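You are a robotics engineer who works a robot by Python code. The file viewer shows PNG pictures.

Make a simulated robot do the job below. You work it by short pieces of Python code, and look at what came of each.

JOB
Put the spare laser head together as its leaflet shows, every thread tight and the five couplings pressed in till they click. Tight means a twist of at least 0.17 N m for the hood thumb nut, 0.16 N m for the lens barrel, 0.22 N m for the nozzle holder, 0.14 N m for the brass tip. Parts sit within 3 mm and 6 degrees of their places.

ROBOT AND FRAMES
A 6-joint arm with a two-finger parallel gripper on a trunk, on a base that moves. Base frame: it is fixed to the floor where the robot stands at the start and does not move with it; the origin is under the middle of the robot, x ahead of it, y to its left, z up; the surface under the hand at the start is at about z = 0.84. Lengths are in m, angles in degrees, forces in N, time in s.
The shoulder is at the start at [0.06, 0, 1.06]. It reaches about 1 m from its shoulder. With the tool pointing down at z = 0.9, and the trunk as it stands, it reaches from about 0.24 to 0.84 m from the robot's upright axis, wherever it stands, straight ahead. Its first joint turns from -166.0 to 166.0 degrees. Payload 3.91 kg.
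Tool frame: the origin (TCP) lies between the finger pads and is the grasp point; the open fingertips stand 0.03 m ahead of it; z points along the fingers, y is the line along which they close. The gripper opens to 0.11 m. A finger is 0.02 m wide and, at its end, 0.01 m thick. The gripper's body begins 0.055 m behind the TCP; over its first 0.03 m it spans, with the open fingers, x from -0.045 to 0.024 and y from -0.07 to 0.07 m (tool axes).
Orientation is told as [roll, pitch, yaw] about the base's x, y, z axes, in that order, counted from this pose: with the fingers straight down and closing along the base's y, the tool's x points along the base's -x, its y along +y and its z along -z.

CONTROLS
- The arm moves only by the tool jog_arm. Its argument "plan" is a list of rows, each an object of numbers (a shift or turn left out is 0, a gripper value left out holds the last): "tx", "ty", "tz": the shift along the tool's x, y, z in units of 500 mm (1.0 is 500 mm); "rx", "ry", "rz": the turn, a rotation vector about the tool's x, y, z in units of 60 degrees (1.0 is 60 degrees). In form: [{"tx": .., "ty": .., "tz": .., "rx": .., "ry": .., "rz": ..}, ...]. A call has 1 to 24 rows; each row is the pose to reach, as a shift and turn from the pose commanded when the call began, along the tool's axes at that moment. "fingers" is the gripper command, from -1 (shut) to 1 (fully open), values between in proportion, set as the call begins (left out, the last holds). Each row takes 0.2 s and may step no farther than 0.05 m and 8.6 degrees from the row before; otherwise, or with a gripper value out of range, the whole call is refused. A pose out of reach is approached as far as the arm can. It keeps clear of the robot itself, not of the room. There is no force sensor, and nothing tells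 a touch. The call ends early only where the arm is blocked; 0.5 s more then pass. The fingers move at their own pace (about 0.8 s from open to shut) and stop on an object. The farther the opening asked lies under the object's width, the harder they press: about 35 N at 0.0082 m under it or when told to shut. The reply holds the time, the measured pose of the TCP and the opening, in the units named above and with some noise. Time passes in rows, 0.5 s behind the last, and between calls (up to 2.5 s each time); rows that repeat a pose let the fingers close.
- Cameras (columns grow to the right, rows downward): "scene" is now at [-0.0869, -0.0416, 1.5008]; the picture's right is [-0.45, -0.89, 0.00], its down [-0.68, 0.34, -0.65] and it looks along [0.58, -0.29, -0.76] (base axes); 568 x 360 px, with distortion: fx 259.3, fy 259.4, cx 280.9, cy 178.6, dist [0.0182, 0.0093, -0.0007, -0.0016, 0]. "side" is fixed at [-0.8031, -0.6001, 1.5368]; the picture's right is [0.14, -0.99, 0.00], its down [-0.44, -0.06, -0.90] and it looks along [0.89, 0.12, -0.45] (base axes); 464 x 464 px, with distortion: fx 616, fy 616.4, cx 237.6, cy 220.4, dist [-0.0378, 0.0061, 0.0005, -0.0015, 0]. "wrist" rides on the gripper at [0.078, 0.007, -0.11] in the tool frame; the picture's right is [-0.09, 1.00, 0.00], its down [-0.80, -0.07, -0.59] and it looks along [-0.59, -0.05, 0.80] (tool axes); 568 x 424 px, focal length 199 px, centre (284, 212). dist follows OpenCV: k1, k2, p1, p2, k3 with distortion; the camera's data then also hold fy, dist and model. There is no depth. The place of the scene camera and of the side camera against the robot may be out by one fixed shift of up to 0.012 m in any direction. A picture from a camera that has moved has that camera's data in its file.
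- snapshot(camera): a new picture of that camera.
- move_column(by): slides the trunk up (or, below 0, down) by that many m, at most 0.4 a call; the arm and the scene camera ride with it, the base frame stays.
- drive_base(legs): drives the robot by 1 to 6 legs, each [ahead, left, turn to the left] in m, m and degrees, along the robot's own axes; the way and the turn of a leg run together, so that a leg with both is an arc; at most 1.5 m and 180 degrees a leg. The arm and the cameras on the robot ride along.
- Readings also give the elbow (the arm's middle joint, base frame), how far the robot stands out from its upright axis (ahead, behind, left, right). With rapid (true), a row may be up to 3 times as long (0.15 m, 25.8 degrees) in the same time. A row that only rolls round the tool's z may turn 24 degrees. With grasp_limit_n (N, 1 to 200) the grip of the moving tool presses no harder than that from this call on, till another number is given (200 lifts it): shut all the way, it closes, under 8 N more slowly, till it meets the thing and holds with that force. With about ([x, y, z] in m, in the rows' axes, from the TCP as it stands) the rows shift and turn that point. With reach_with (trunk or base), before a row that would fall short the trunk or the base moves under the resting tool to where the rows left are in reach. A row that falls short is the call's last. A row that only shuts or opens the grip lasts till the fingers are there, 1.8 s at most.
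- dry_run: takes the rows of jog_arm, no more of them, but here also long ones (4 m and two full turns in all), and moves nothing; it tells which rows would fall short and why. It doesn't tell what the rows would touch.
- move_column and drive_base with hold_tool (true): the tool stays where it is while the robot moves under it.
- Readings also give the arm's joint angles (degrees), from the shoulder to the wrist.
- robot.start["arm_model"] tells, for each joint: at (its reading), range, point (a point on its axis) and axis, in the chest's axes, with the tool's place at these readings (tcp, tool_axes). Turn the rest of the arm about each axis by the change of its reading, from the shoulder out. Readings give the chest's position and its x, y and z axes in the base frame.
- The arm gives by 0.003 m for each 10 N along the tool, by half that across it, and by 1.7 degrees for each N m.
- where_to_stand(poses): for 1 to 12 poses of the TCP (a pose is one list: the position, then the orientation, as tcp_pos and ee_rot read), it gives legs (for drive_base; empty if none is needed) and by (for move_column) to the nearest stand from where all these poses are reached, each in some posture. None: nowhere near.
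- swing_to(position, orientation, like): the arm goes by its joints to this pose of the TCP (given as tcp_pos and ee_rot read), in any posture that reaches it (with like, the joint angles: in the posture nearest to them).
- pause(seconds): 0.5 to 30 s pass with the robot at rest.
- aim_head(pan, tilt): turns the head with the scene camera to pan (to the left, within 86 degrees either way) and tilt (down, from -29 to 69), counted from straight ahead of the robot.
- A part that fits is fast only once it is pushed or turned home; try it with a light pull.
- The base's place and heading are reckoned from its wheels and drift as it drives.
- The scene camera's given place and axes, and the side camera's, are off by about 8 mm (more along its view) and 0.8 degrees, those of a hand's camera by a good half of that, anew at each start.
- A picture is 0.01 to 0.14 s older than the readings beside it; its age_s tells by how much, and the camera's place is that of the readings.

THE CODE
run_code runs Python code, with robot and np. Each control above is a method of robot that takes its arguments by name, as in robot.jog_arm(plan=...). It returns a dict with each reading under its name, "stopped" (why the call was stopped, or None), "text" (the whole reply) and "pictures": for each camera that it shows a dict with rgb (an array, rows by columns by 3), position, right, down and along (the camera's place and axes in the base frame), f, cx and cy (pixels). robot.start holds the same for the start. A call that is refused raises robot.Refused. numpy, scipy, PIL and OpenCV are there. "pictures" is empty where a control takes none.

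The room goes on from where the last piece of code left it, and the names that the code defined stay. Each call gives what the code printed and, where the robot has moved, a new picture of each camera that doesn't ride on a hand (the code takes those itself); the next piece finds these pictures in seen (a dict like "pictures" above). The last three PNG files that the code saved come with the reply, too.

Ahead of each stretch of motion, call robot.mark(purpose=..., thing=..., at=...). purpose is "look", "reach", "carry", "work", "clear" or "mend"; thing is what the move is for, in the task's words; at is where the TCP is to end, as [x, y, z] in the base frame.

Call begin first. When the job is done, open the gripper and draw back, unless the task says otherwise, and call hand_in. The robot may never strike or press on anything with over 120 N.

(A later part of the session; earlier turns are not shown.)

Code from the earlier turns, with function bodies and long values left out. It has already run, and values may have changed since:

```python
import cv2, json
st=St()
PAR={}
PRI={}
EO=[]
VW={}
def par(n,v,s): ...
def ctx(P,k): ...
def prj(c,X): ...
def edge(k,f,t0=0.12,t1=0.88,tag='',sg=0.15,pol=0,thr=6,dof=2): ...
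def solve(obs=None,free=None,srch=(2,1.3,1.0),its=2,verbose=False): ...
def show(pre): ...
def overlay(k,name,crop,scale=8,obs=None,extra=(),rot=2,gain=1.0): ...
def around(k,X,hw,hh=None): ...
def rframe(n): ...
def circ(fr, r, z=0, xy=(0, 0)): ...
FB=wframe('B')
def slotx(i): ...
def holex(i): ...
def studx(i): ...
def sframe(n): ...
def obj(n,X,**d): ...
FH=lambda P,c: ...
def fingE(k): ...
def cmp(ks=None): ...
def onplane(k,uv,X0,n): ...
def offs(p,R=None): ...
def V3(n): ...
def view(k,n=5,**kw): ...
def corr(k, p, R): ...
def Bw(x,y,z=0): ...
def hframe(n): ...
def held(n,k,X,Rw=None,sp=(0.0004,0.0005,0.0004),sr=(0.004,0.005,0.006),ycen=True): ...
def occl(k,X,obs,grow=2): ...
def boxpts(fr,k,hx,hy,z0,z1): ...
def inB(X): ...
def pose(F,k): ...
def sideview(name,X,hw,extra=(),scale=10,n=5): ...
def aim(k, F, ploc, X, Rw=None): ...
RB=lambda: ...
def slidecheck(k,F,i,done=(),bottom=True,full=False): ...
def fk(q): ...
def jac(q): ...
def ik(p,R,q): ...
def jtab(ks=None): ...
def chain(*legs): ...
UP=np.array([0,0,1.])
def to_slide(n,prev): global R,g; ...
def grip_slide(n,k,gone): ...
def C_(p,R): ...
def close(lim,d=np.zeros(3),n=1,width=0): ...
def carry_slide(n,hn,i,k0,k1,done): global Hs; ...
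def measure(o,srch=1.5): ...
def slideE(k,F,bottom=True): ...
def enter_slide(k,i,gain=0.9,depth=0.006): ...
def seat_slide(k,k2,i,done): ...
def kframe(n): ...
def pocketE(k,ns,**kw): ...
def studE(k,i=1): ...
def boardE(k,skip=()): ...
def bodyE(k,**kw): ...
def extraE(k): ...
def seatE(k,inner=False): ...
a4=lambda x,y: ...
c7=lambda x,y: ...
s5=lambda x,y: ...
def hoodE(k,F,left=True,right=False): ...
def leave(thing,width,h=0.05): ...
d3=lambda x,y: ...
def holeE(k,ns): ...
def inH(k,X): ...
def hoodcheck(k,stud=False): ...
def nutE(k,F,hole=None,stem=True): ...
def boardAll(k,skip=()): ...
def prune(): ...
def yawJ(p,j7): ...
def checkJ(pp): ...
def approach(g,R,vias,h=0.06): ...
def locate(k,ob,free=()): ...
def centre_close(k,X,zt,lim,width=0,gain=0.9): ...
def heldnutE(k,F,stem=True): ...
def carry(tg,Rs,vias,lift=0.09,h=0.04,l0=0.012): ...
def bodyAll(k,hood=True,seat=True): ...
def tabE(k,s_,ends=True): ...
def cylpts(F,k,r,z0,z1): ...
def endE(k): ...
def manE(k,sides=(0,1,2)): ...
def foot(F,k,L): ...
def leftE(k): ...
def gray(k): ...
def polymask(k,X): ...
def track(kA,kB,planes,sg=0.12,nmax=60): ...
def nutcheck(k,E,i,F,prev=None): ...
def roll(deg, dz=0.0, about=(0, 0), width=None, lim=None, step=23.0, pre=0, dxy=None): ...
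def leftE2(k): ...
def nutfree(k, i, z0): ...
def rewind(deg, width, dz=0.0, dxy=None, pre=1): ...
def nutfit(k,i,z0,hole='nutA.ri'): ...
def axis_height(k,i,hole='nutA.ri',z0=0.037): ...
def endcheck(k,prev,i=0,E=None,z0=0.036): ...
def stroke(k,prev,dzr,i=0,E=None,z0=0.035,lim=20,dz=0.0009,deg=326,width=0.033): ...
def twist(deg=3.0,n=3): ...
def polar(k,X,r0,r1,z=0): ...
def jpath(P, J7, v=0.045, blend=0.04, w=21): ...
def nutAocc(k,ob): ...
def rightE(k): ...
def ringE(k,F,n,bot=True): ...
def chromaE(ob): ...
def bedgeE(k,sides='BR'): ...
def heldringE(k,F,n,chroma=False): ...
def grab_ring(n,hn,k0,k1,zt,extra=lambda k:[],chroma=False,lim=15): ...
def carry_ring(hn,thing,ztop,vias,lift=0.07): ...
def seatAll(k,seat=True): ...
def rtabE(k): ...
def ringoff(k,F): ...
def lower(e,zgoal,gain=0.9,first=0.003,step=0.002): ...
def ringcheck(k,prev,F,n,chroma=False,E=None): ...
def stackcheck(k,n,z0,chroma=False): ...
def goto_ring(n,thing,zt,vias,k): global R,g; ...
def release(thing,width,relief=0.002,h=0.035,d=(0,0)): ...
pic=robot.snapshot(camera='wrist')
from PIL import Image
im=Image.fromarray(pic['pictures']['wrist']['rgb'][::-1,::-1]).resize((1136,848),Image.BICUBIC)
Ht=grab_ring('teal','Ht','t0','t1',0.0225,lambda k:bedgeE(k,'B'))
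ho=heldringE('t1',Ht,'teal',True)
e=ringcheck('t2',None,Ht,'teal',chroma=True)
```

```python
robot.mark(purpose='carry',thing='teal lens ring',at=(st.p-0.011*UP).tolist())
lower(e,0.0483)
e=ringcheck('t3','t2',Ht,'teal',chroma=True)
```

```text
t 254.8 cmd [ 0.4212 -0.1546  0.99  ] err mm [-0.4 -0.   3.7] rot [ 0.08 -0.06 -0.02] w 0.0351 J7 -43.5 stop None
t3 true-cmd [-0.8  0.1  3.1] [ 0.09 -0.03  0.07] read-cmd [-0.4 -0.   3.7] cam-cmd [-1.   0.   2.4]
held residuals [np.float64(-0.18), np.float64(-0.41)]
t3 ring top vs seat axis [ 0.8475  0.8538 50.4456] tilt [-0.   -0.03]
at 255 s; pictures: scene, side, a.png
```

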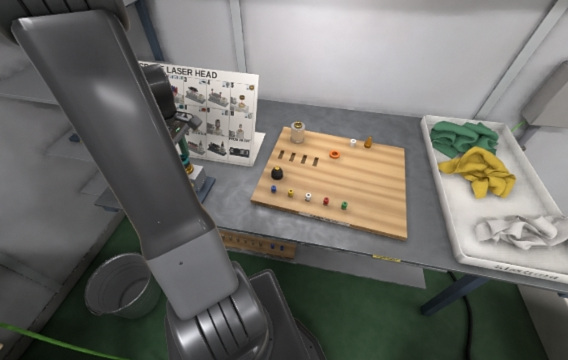

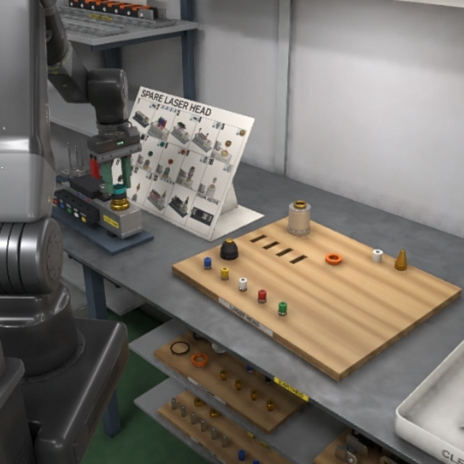

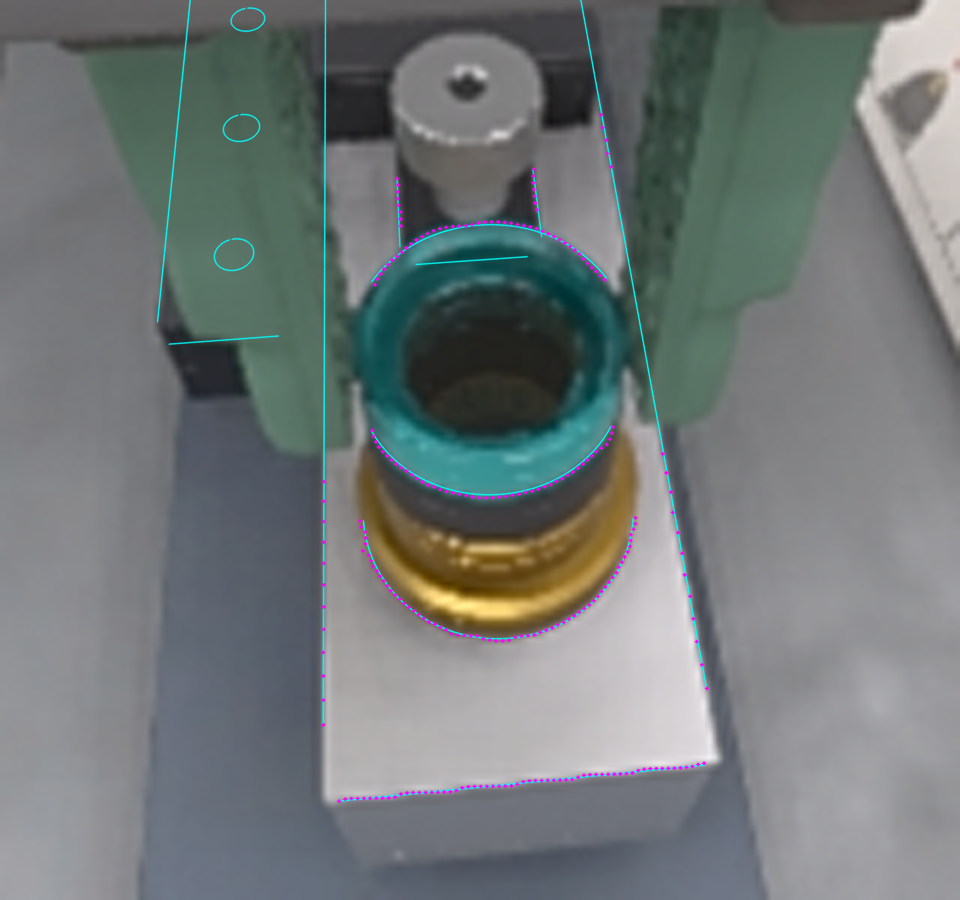

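```python
release('teal lens ring',0.052,0.0012,d=(-e[0],-e[1]))
zt_=stackcheck('t4','teal',0.0498,chroma=True)
```

```text
t 256.3 cmd [ 0.4214 -0.1558  1.025 ] err mm [ 1.2 -0.7 -0.9] rot [ 0.14  0.02 -0.02] w 0.052 J7 -43.9 stop None
t4 true-cmd [ 0.3 -1.7 -0.6] [ 0.08  0.01 -0.06] read-cmd [ 1.2 -0.7 -0.9] cam-cmd [ 0.5 -1.6 -0.8]
teal free on the stack [ 0.0096  0.3798 51.9729]
at 256 s; pictures: scene, side, c.png
```

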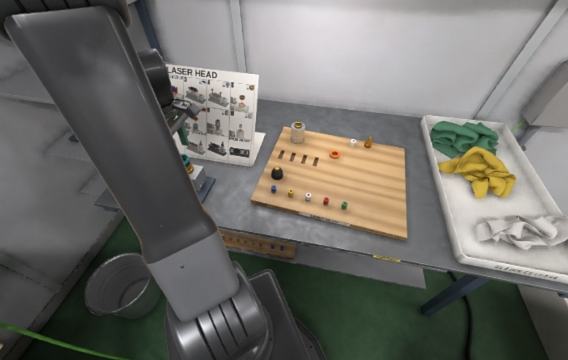

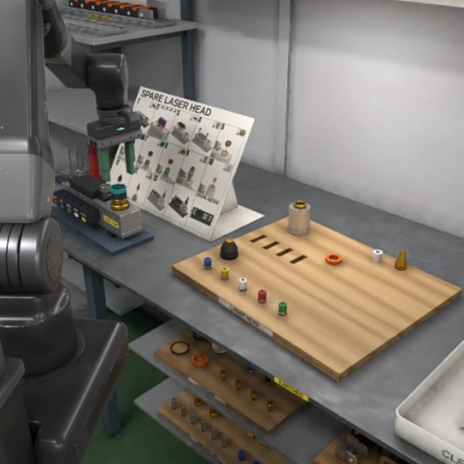

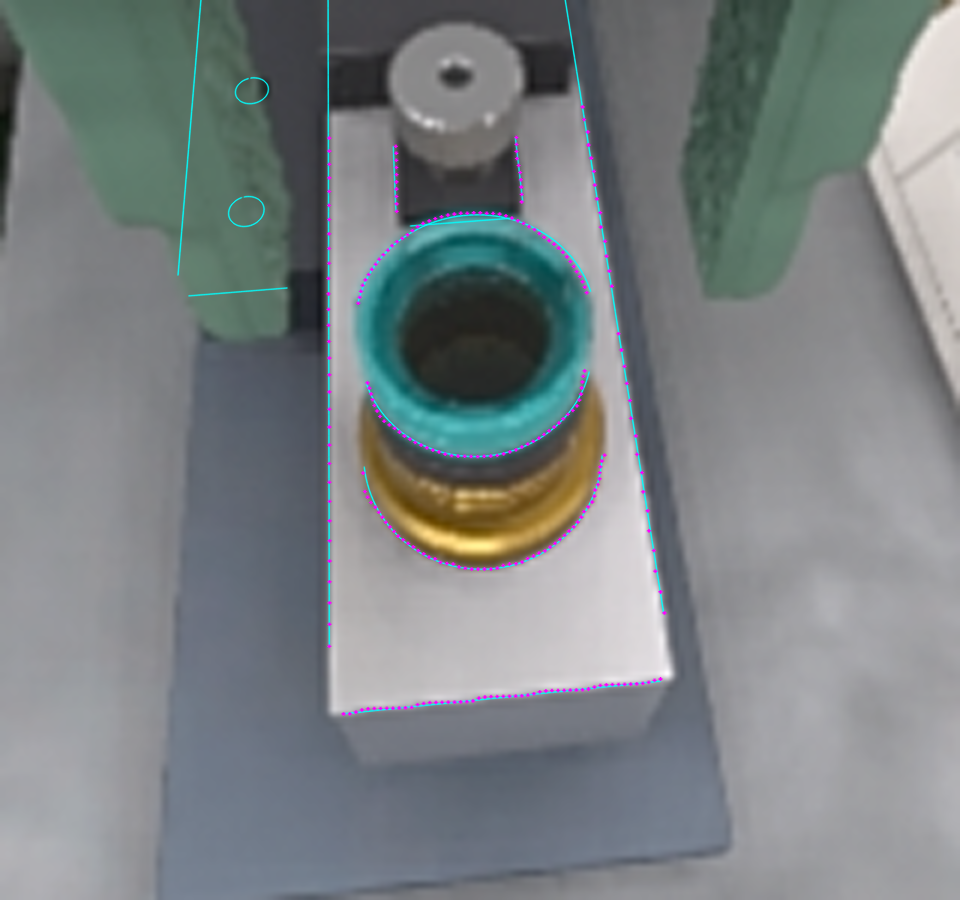

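```python
k='t4'
for mode in ['lum_both','lum_top','chroma_top','free_r']:
    m='Tx'+mode; X=Bw('B.c',0,0.0505)
    for a,v,sg in zip('xyz',X,(.0002,.0002,.003)): par(m+'.'+a,v,sg)
    par(m+'.ro',0.0179,0.001 if mode=='free_r' else 1e-6); par(m+'.h',PAR['teal.h'],1e-6)
    ho=ringE(k,rframe(m),m,bot=mode in('lum_both','free_r'))
    if mode in('chroma_top','free_r'): chromaE(ho)
    solve(ho,lambda q:q.startswith(m+'.'),srch=(2,1)); print(mode,(inB(V3(m))-[PAR['B.c'],0,0])*1e3,PAR[m+'.ro']); EO[:]=[o for o in EO if not any(o is h for h in ho)]
ex=[circ(FB,0.018,z,('B.c',0)) for z in(0.0244,0.0405,0.0498)]
sideview('a.png',Bw('B.c',0,0.03),22,extra=ex,scale=16,n=8);
sideview('b.png',Bw('B.c',0,0.03),22,extra=[],scale=16,n=8);
```

```text
lum_both [ 0.013   0.2215 51.6031] 0.017900000568023704
lum_top [ 0.0159  0.1047 51.5087] 0.01789999968674043
chroma_top [ 0.0194  0.1349 52.2342] 0.017900000143086608
free_r [ 0.021   0.2164 52.0224] 0.01795259597652229
at 256 s; pictures: a.png, b.png
```

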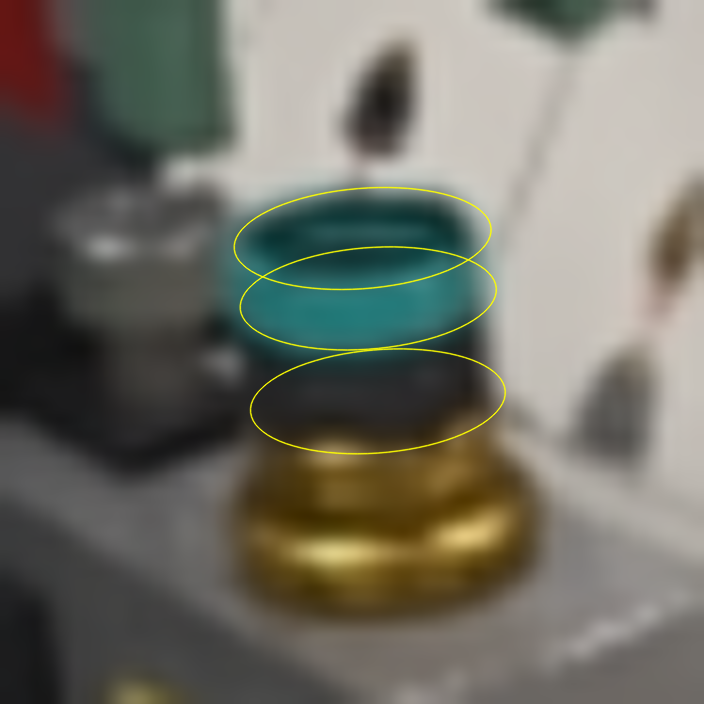

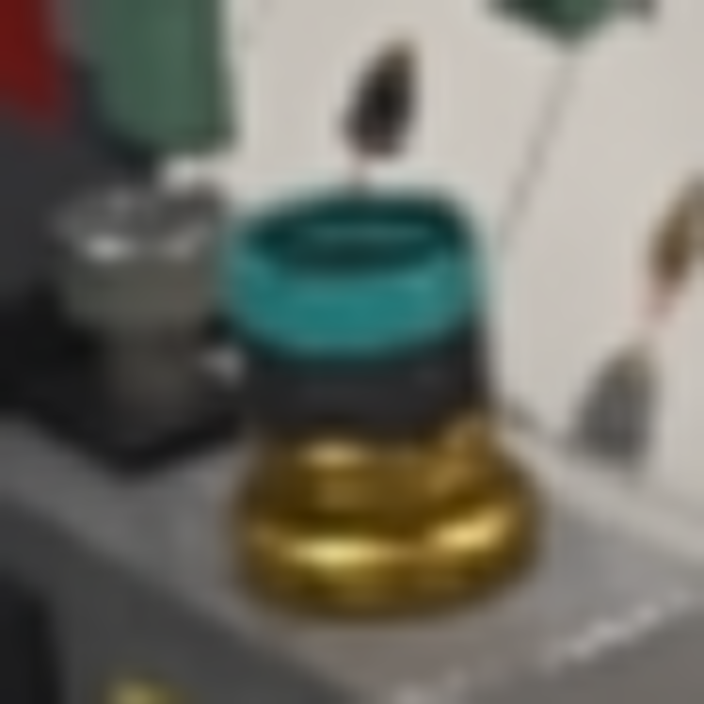

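```python
show('orange')
goto_ring('orange','orange lens ring',0.0245,[[0.35,-0.40,1.02]],'o0')
```

```text
orange.x=346.18(0.20) orange.y=-646.18(0.21) orange.z=870.91(0.29) orange.ro=17.94(0.08) orange.ri=10.88(0.10) orange.h=7.23(0.38)
rows 16 J7 -96.0 -46.0 J3 min 60.0
t 260.5 cmd [ 0.3467 -0.6459  0.895 ] err mm [-0.6 -0.   0.9] rot [0.06 0.08 0.1 ] w 0.052 J7 -96.4 stop None
o0 true-cmd [-0.3 -0.1  1.3] [0.09 0.06 0.05] read-cmd [-0.6 -0.   0.9] cam-cmd [-1.5 -0.3 -0.1]
[ 0.3104 -0.0157 25.3801]
at 261 s; pictures: scene, side, a.png
```

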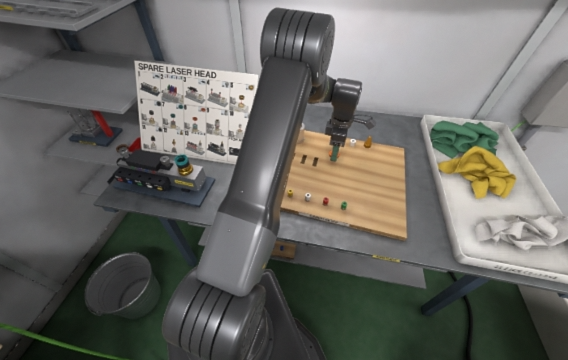

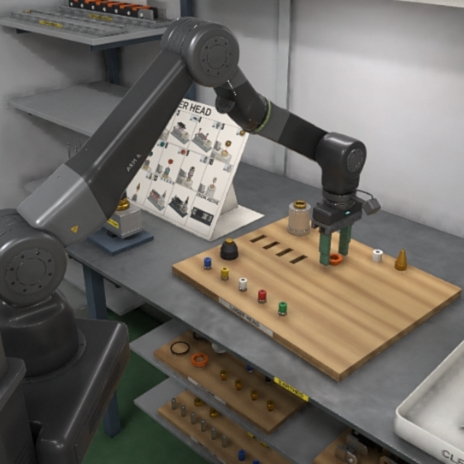

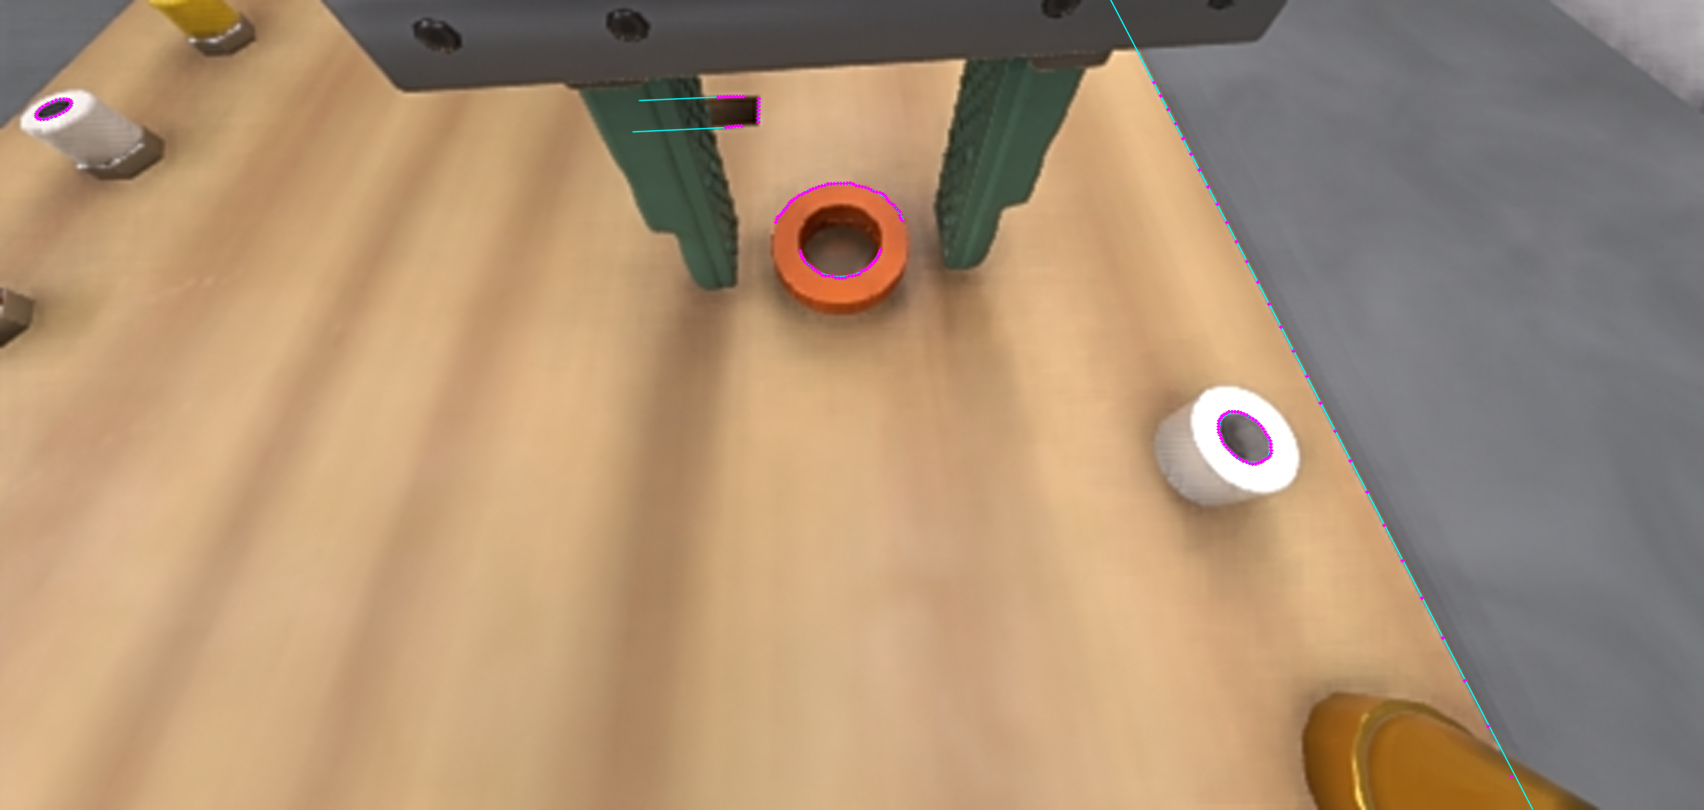

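```python
Ho=grab_ring('orange','Ho','o0','o1',0.0239,lambda k:bedgeE(k,'B'),chroma=False)
```

```text
t 261.7 cmd [ 0.3465 -0.6461  0.8935] err mm [-0.6  0.6  2.4] rot [0.19 0.23 0.1 ] w 0.0363 J7 -96.4 stop None
o1 true-cmd [-0.2  0.9  1.6] [0.25 0.23 0.05] read-cmd [-0.6  0.6  2.4] cam-cmd [0.1 1.8 1.1]
Ho.x=0.85(0.00) Ho.y=0.00(0.00) Ho.z=24.21(0.00) Ho.rx=0.00(0.00) Ho.ry=0.05(0.00) Ho.rz=0.00(0.00)
Ho.x=0.87(0.20) Ho.y=0.01(0.16) Ho.z=24.26(0.27) Ho.rx=0.00(0.23) Ho.ry=0.08(0.28) Ho.rz=-0.00(0.34)
at 262 s; pictures: scene, side, b.png
```

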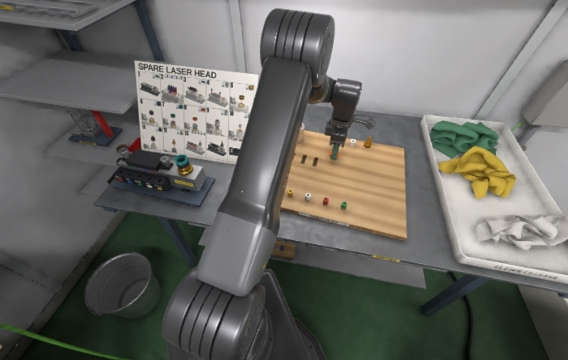

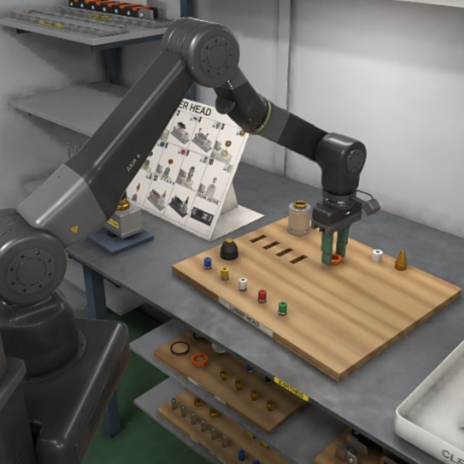

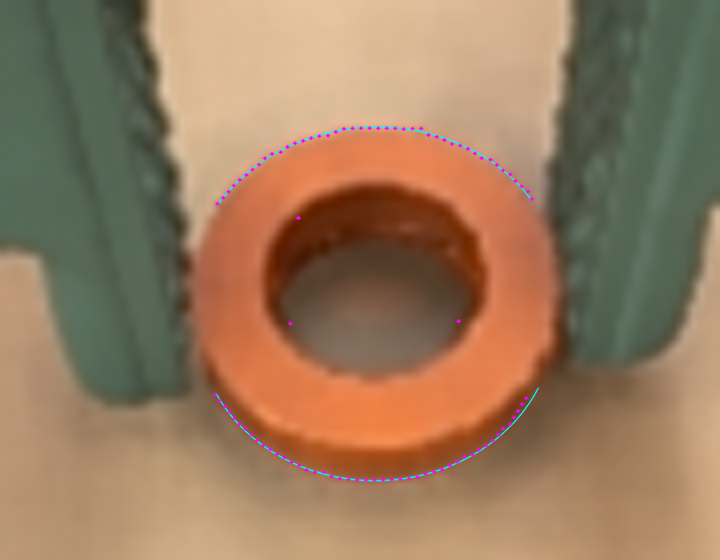

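```python
carry_ring('Ho','orange lens ring',0.0573,[[0.35,-0.40,1.035]])
e=ringcheck('o2',None,Ho,'orange')
```

```text
rows 17 J7 -96.0 -43.0 J3 min 60.0
t 266.2 cmd [ 0.4222 -0.1539  1.011 ] err mm [-1.4 -1.8 -0.8] rot [0.11 0.3  0.08] w 0.0354 J7 -43.8 stop None
o2 true-cmd [-1.2 -1.  -0.1] [0.11 0.28 0.06] read-cmd [-1.4 -1.8 -0.8] cam-cmd [-1.7 -0.6  0. ]
held residuals [np.float64(0.06), np.float64(-0.27)]
o2 ring top vs seat axis [-0.9624  0.2284 65.7625] tilt [ 0.17 -0.29]
at 266 s; pictures: scene, side, a.png
```

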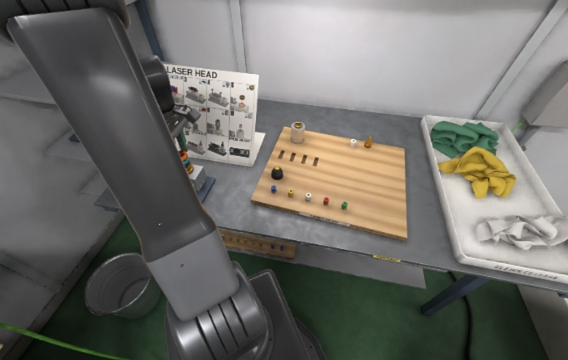

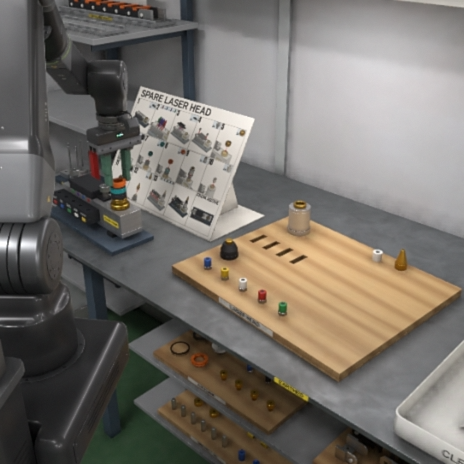

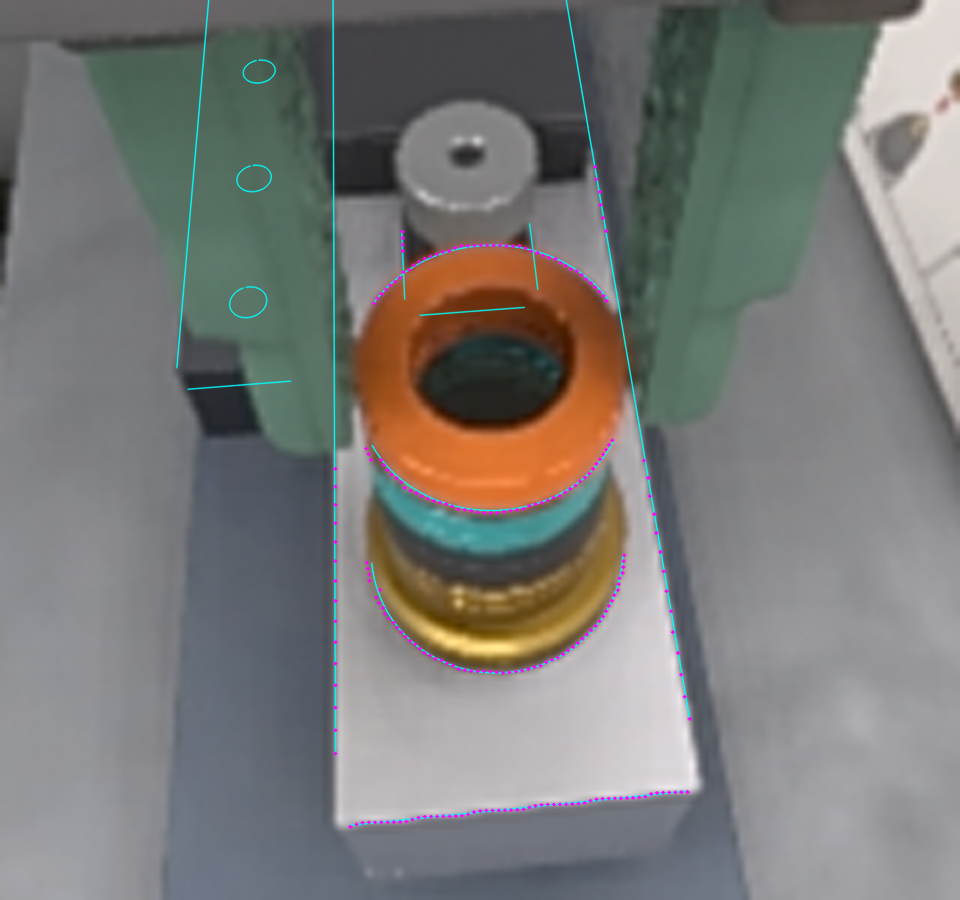

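```python
robot.mark(purpose='carry',thing='orange lens ring',at=(st.p-0.010*UP).tolist())
lower(e,0.0560,gain=0.6)
e=ringcheck('o3','o2',Ho,'orange')
```

```text
t 267.6 cmd [ 0.4226 -0.1535  1.0013] err mm [-0.9 -0.9  3.1] rot [0.05 0.22 0.08] w 0.0354 J7 -43.6 stop None
o3 true-cmd [-1.4 -0.3  2.6] [0.07 0.18 0.05] read-cmd [-0.9 -0.9  3.1] cam-cmd [ 0.  -0.   2.7]
held residuals [np.float64(0.16), np.float64(-0.53)]
o3 ring top vs seat axis [ 0.0042  0.6454 58.7573] tilt [ 0.14 -0.19]
at 268 s; pictures: scene, side, a.png
```

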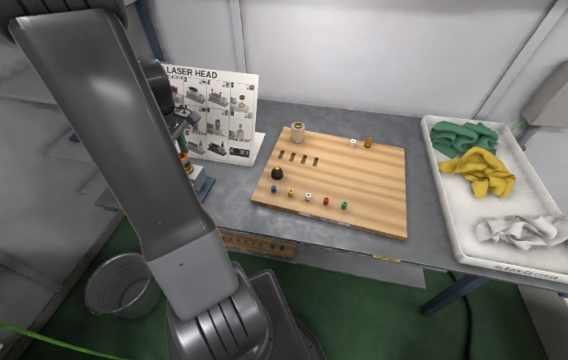

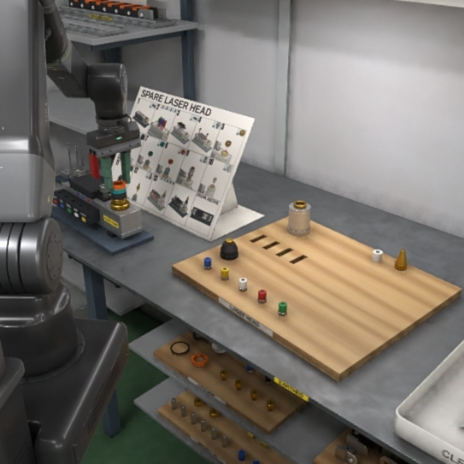

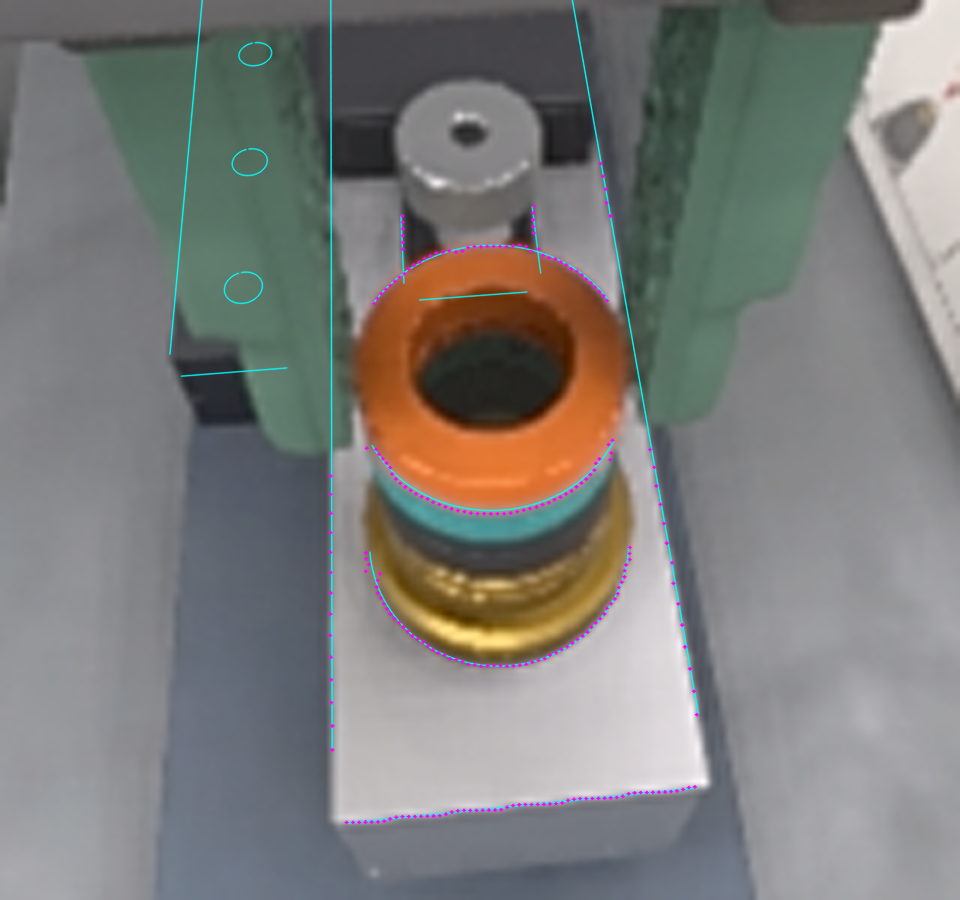

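```python
release('orange lens ring',0.066,0.0015,d=(-e[0],-e[1]*0.7))
zo_=stackcheck('o4','orange',0.0583)
ex=[circ(FB,0.018,z,('B.c',0)) for z in(0.0583,)]
sideview('a.png',Bw('B.c',0,0.03),22,extra=ex,scale=16,n=8);
```

```text
t 269.0 cmd [ 0.423  -0.1538  1.0363] err mm [1.1 0.3 2. ] rot [-0.09  0.2   0.08] w 0.0665 J7 -43.6 stop None
o4 true-cmd [0.7 0.4 1.6] [-0.03  0.18  0.1 ] read-cmd [1.1 0.3 2. ] cam-cmd [1.5 0.  1.9]
orange free on the stack [-0.0024  0.3022 59.5214]
at 269 s; pictures: scene, side, c.png, a.png
```

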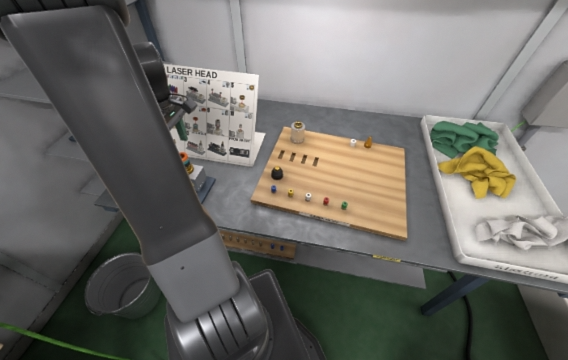

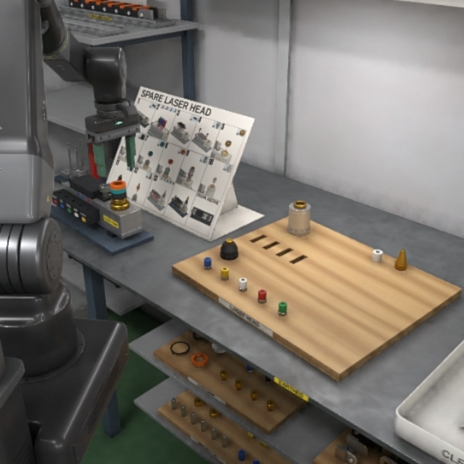

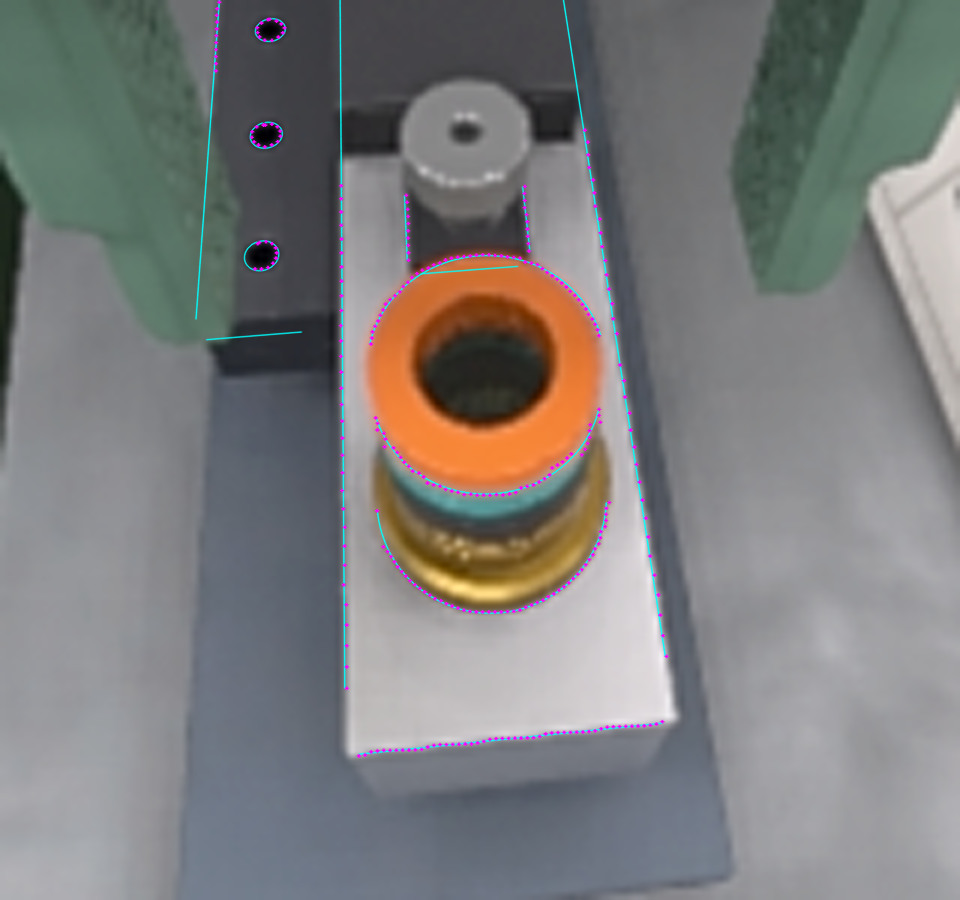

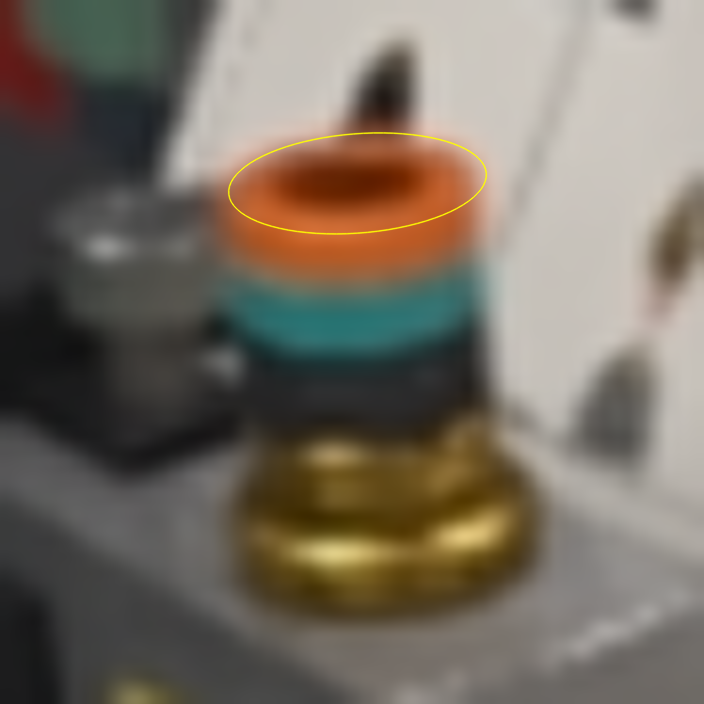

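```python
def vis_views(X,minr=0):
    out=[]
    for k,v in VW.items():
        if v['fixed']: continue
        c=ctx(PAR,k); u=prj(c,np.array([X]))[0]; d=np.linalg.norm(X-c['c'])
        if ((X-c['c'])@c['Rc'][:,2]>0.02) and 10<u[0]<558 and 10<u[1]<414: out.append((k,round(d,3),np.round(u)))
    return out
print(V3('p_barrel'),V3('p_holder'),V3('p_tip'))
for a in vis_views(V3('p_barrel')-0.03*UP): 
    if a[1]<0.45: print(a)
def sheet(ks,X,hw,name,size=400,obs=None,extra=(),gain=1.0,cols=4):
    ims=[]
    for k in ks:
        c=ctx(PAR,k); f=VW[k]['p']['f']; z=(X-c['c'])@c['Rc'][:,2]; h=max(int(hw*f/z),8)
        im=overlay(k,None,np.int32(around(k,X,h)),scale=size/(2*h),obs=[] if obs is None else obs,extra=extra,gain=gain)
        o=np.zeros((size,size,3),np.uint8); o[:min(size,im.shape[0]),:min(size,im.shape[1])]=im[:size,:size]
        cv2.putText(o,k,(5,20),0,0.7,(255,255,0),2); ims.append(o)
    while len(ims)%cols: ims.append(np.zeros_like(ims[0]))
    Image.fromarray(np.vstack([np.hstack(ims[i:i+cols]) for i in range(0,len(ims),cols)])).save(name)
sheet(['p0','r0','g1','n0','b0','u0','side','g0'],V3('p_barrel')-0.035*UP,0.06,'a.png')
```

```text
[ 0.4798 -0.565   0.9286] [ 0.3406 -0.4213  0.8977] [ 0.3413 -0.7872  0.9043]
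('b0', np.float64(0.337), array([188., 191.]))
('b1', np.float64(0.254), array([205., 200.]))
('g0', np.float64(0.212), array([193., 239.]))
('g1', np.float64(0.216), array([193., 237.]))
('p0', np.float64(0.177), array([150., 152.]))
('p1', np.float64(0.178), array([149., 154.]))
('u0', np.float64(0.241), array([205., 266.]))
('u1', np.float64(0.242), array([206., 266.]))
('r0', np.float64(0.192), array([172., 204.]))
('r1', np.float64(0.193), array([175., 203.]))
('d0', np.float64(0.364), array([228., 295.]))
('d1', np.float64(0.333), array([214., 345.]))
('d2', np.float64(0.276), array([185., 318.]))
('d3', np.float64(0.276), array([186., 318.]))
('a0', np.float64(0.381), array([277., 359.]))
('a1', np.float64(0.378), array([277., 361.]))
('k0', np.float64(0.183), array([299., 266.]))
('k1', np.float64(0.183), array([301., 269.]))
('t0', np.float64(0.315), array([276., 342.]))
('t1', np.float64(0.317), array([275., 343.]))
('o0', np.float64(0.258), array([251., 319.]))
('o1', np.float64(0.257), array([250., 320.]))
at 269 s; pictures: a.png
```

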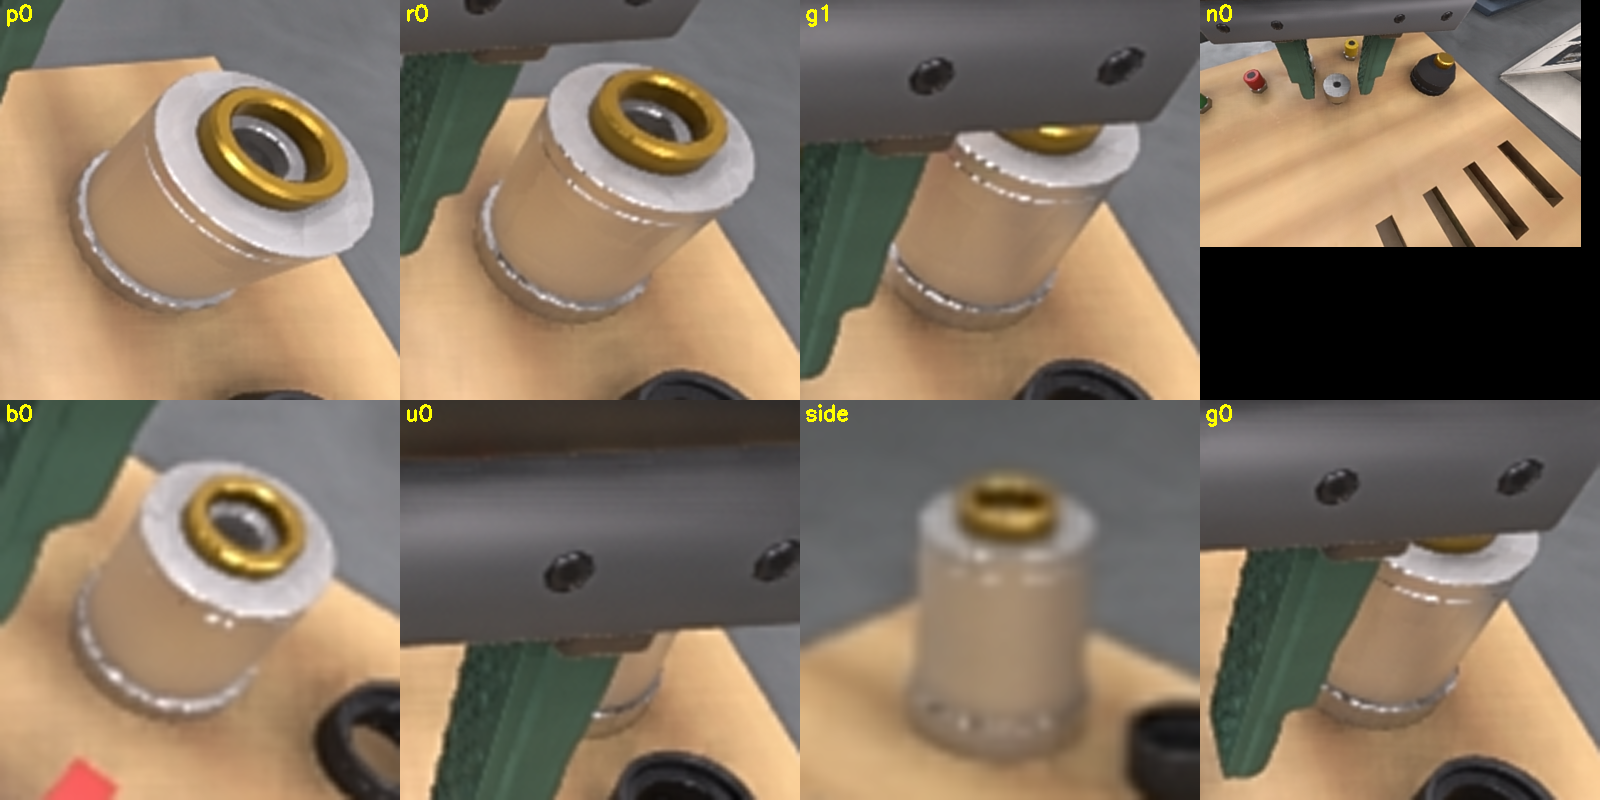

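```python
FBa=obj('bar',[0.4798,-0.565,0.9229],ro=0.024,rc=0.014,ri=0.010,hc=0.006,rf=0.0265,h=0.064)
def barE(k,F,foot=True,top=True):
    ob=[]
    if top: ob+=[edge(k,circ(F,'bar.ro'),0.08,0.92,'bar_t',sg=0.2,dof=3)]
    ob+=chromaE([edge(k,circ(F,'bar.rc'),0.3,0.7,'bar_cb',sg=0.3),edge(k,circ(F,'bar.rc','bar.hc'),-0.2,0.2,'bar_ct',sg=0.4)])
    if foot: ob+=[edge(k,circ(F,'bar.rf',lambda P:-P['bar.h']),0.3,0.7,'bar_f',sg=0.35,thr=4)]
    return ob
ex=[circ(FBa,'bar.ro'),circ(FBa,'bar.rc'),circ(FBa,'bar.rc','bar.hc'),circ(FBa,'bar.ri','bar.hc'),circ(FBa,'bar.rf',lambda P:-P['bar.h'])]
sheet(['p0','r0','b0','side'],V3('bar')-0.028*UP,0.06,'a.png',size=700,extra=ex,cols=2)
```

```text
at 269 s; pictures: a.png
```

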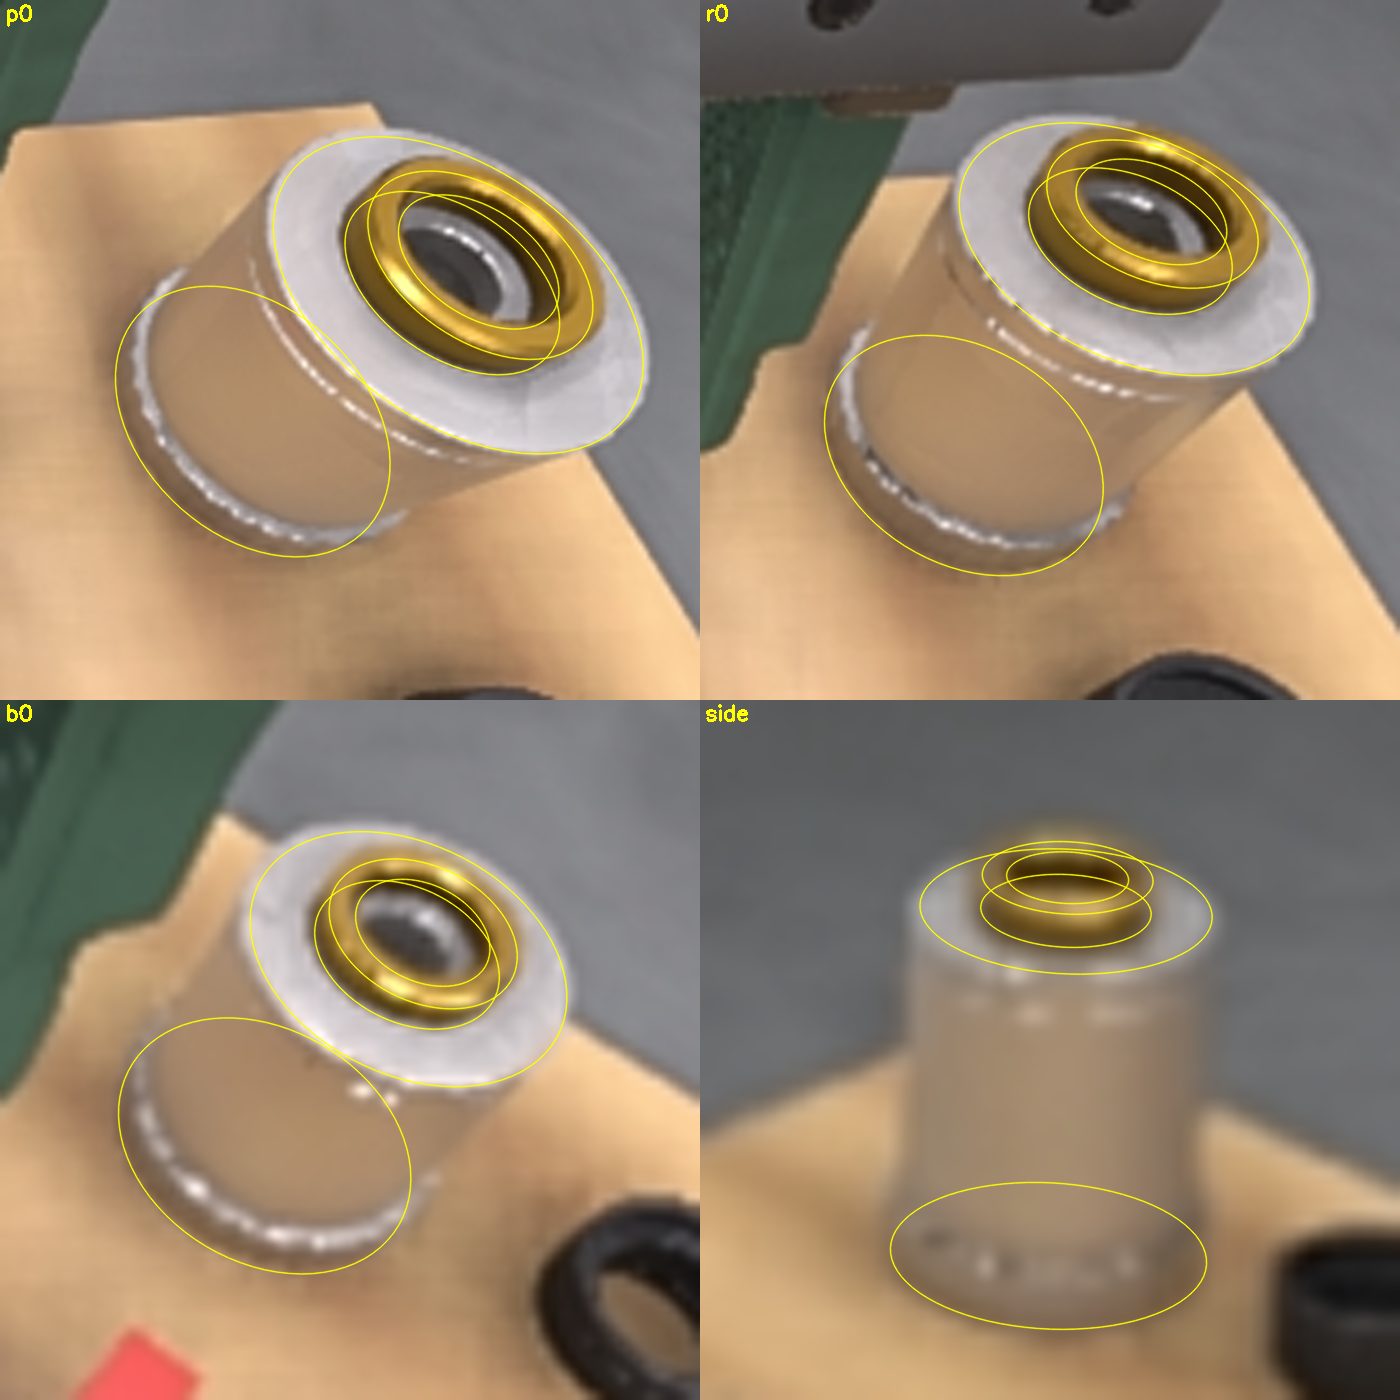

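```python
PAR['bar.ro']=0.0248;PAR['bar.hc']=0.0075;PAR['bar.rc']=0.0148;PAR['bar.rf']=0.0272;PAR['bar.z']=0.9235
PRI['bar.z']=(0.9235,0.003)
def barE(k,F,foot=True,top=True):
    ob=[]
    if top: ob+=[edge(k,circ(F,'bar.ro'),0.12,0.88,'bar_t',sg=0.2,dof=3)]
    ob+=[edge(k,circ(F,'bar.rc'),0.28,0.72,'bar_cb',sg=0.2,pol=1)]
    if foot: ob+=[edge(k,circ(F,'bar.rf',lambda P:0.8589-P['bar.z'] if F is FBa else -P['bar.h']),0.3,0.7,'bar_f',sg=0.35,thr=4)]
    return ob
ob=[]
for k in['p0','p1','r0','r1','b0','b1']: ob+=barE(k,FBa)
for k in['p0','p1','b0']: ob+=[edge(k,circ(FBa,'bar.rc','bar.hc'),-0.2,0.2,'bar_ct',sg=0.4)]
solve(ob,lambda n:n.startswith('bar.'),srch=(2.5,1.5,1)); prune(); show('bar'); PAR['bar.h']=PAR['bar.z']-0.8589
sheet(['p0','r0','b0','b1'],V3('bar')-0.028*UP,0.06,'a.png',size=700,obs=ob,cols=2)
for p in [V3('bar'),Bw('B.c',0,0.066)]:
    print([ (j,round(yawJ(p,j),1)) for j in(-160,-100,-44,0)])
print(st.last['joint angles'])
```

```text
bar.x=480.58(0.18) bar.y=-564.72(0.05) bar.z=922.87(0.19) bar.ro=24.93(0.06) bar.rc=14.67(0.07) bar.ri=10.00(0.00) bar.hc=7.55(0.21) bar.rf=26.81(0.18) bar.h=64.00(0.00)
[(-160, np.float64(128.0)), (-100, np.float64(68.0)), (-44, np.float64(12.0)), (0, np.float64(-32.0))]
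[(-160, np.float64(167.9)), (-100, np.float64(107.9)), (-44, np.float64(51.9)), (0, np.float64(7.9))]
[-7.9, 30.7, 0.0, 87.1, 0.1, 62.3, -43.6]
at 269 s; pictures: a.png
```

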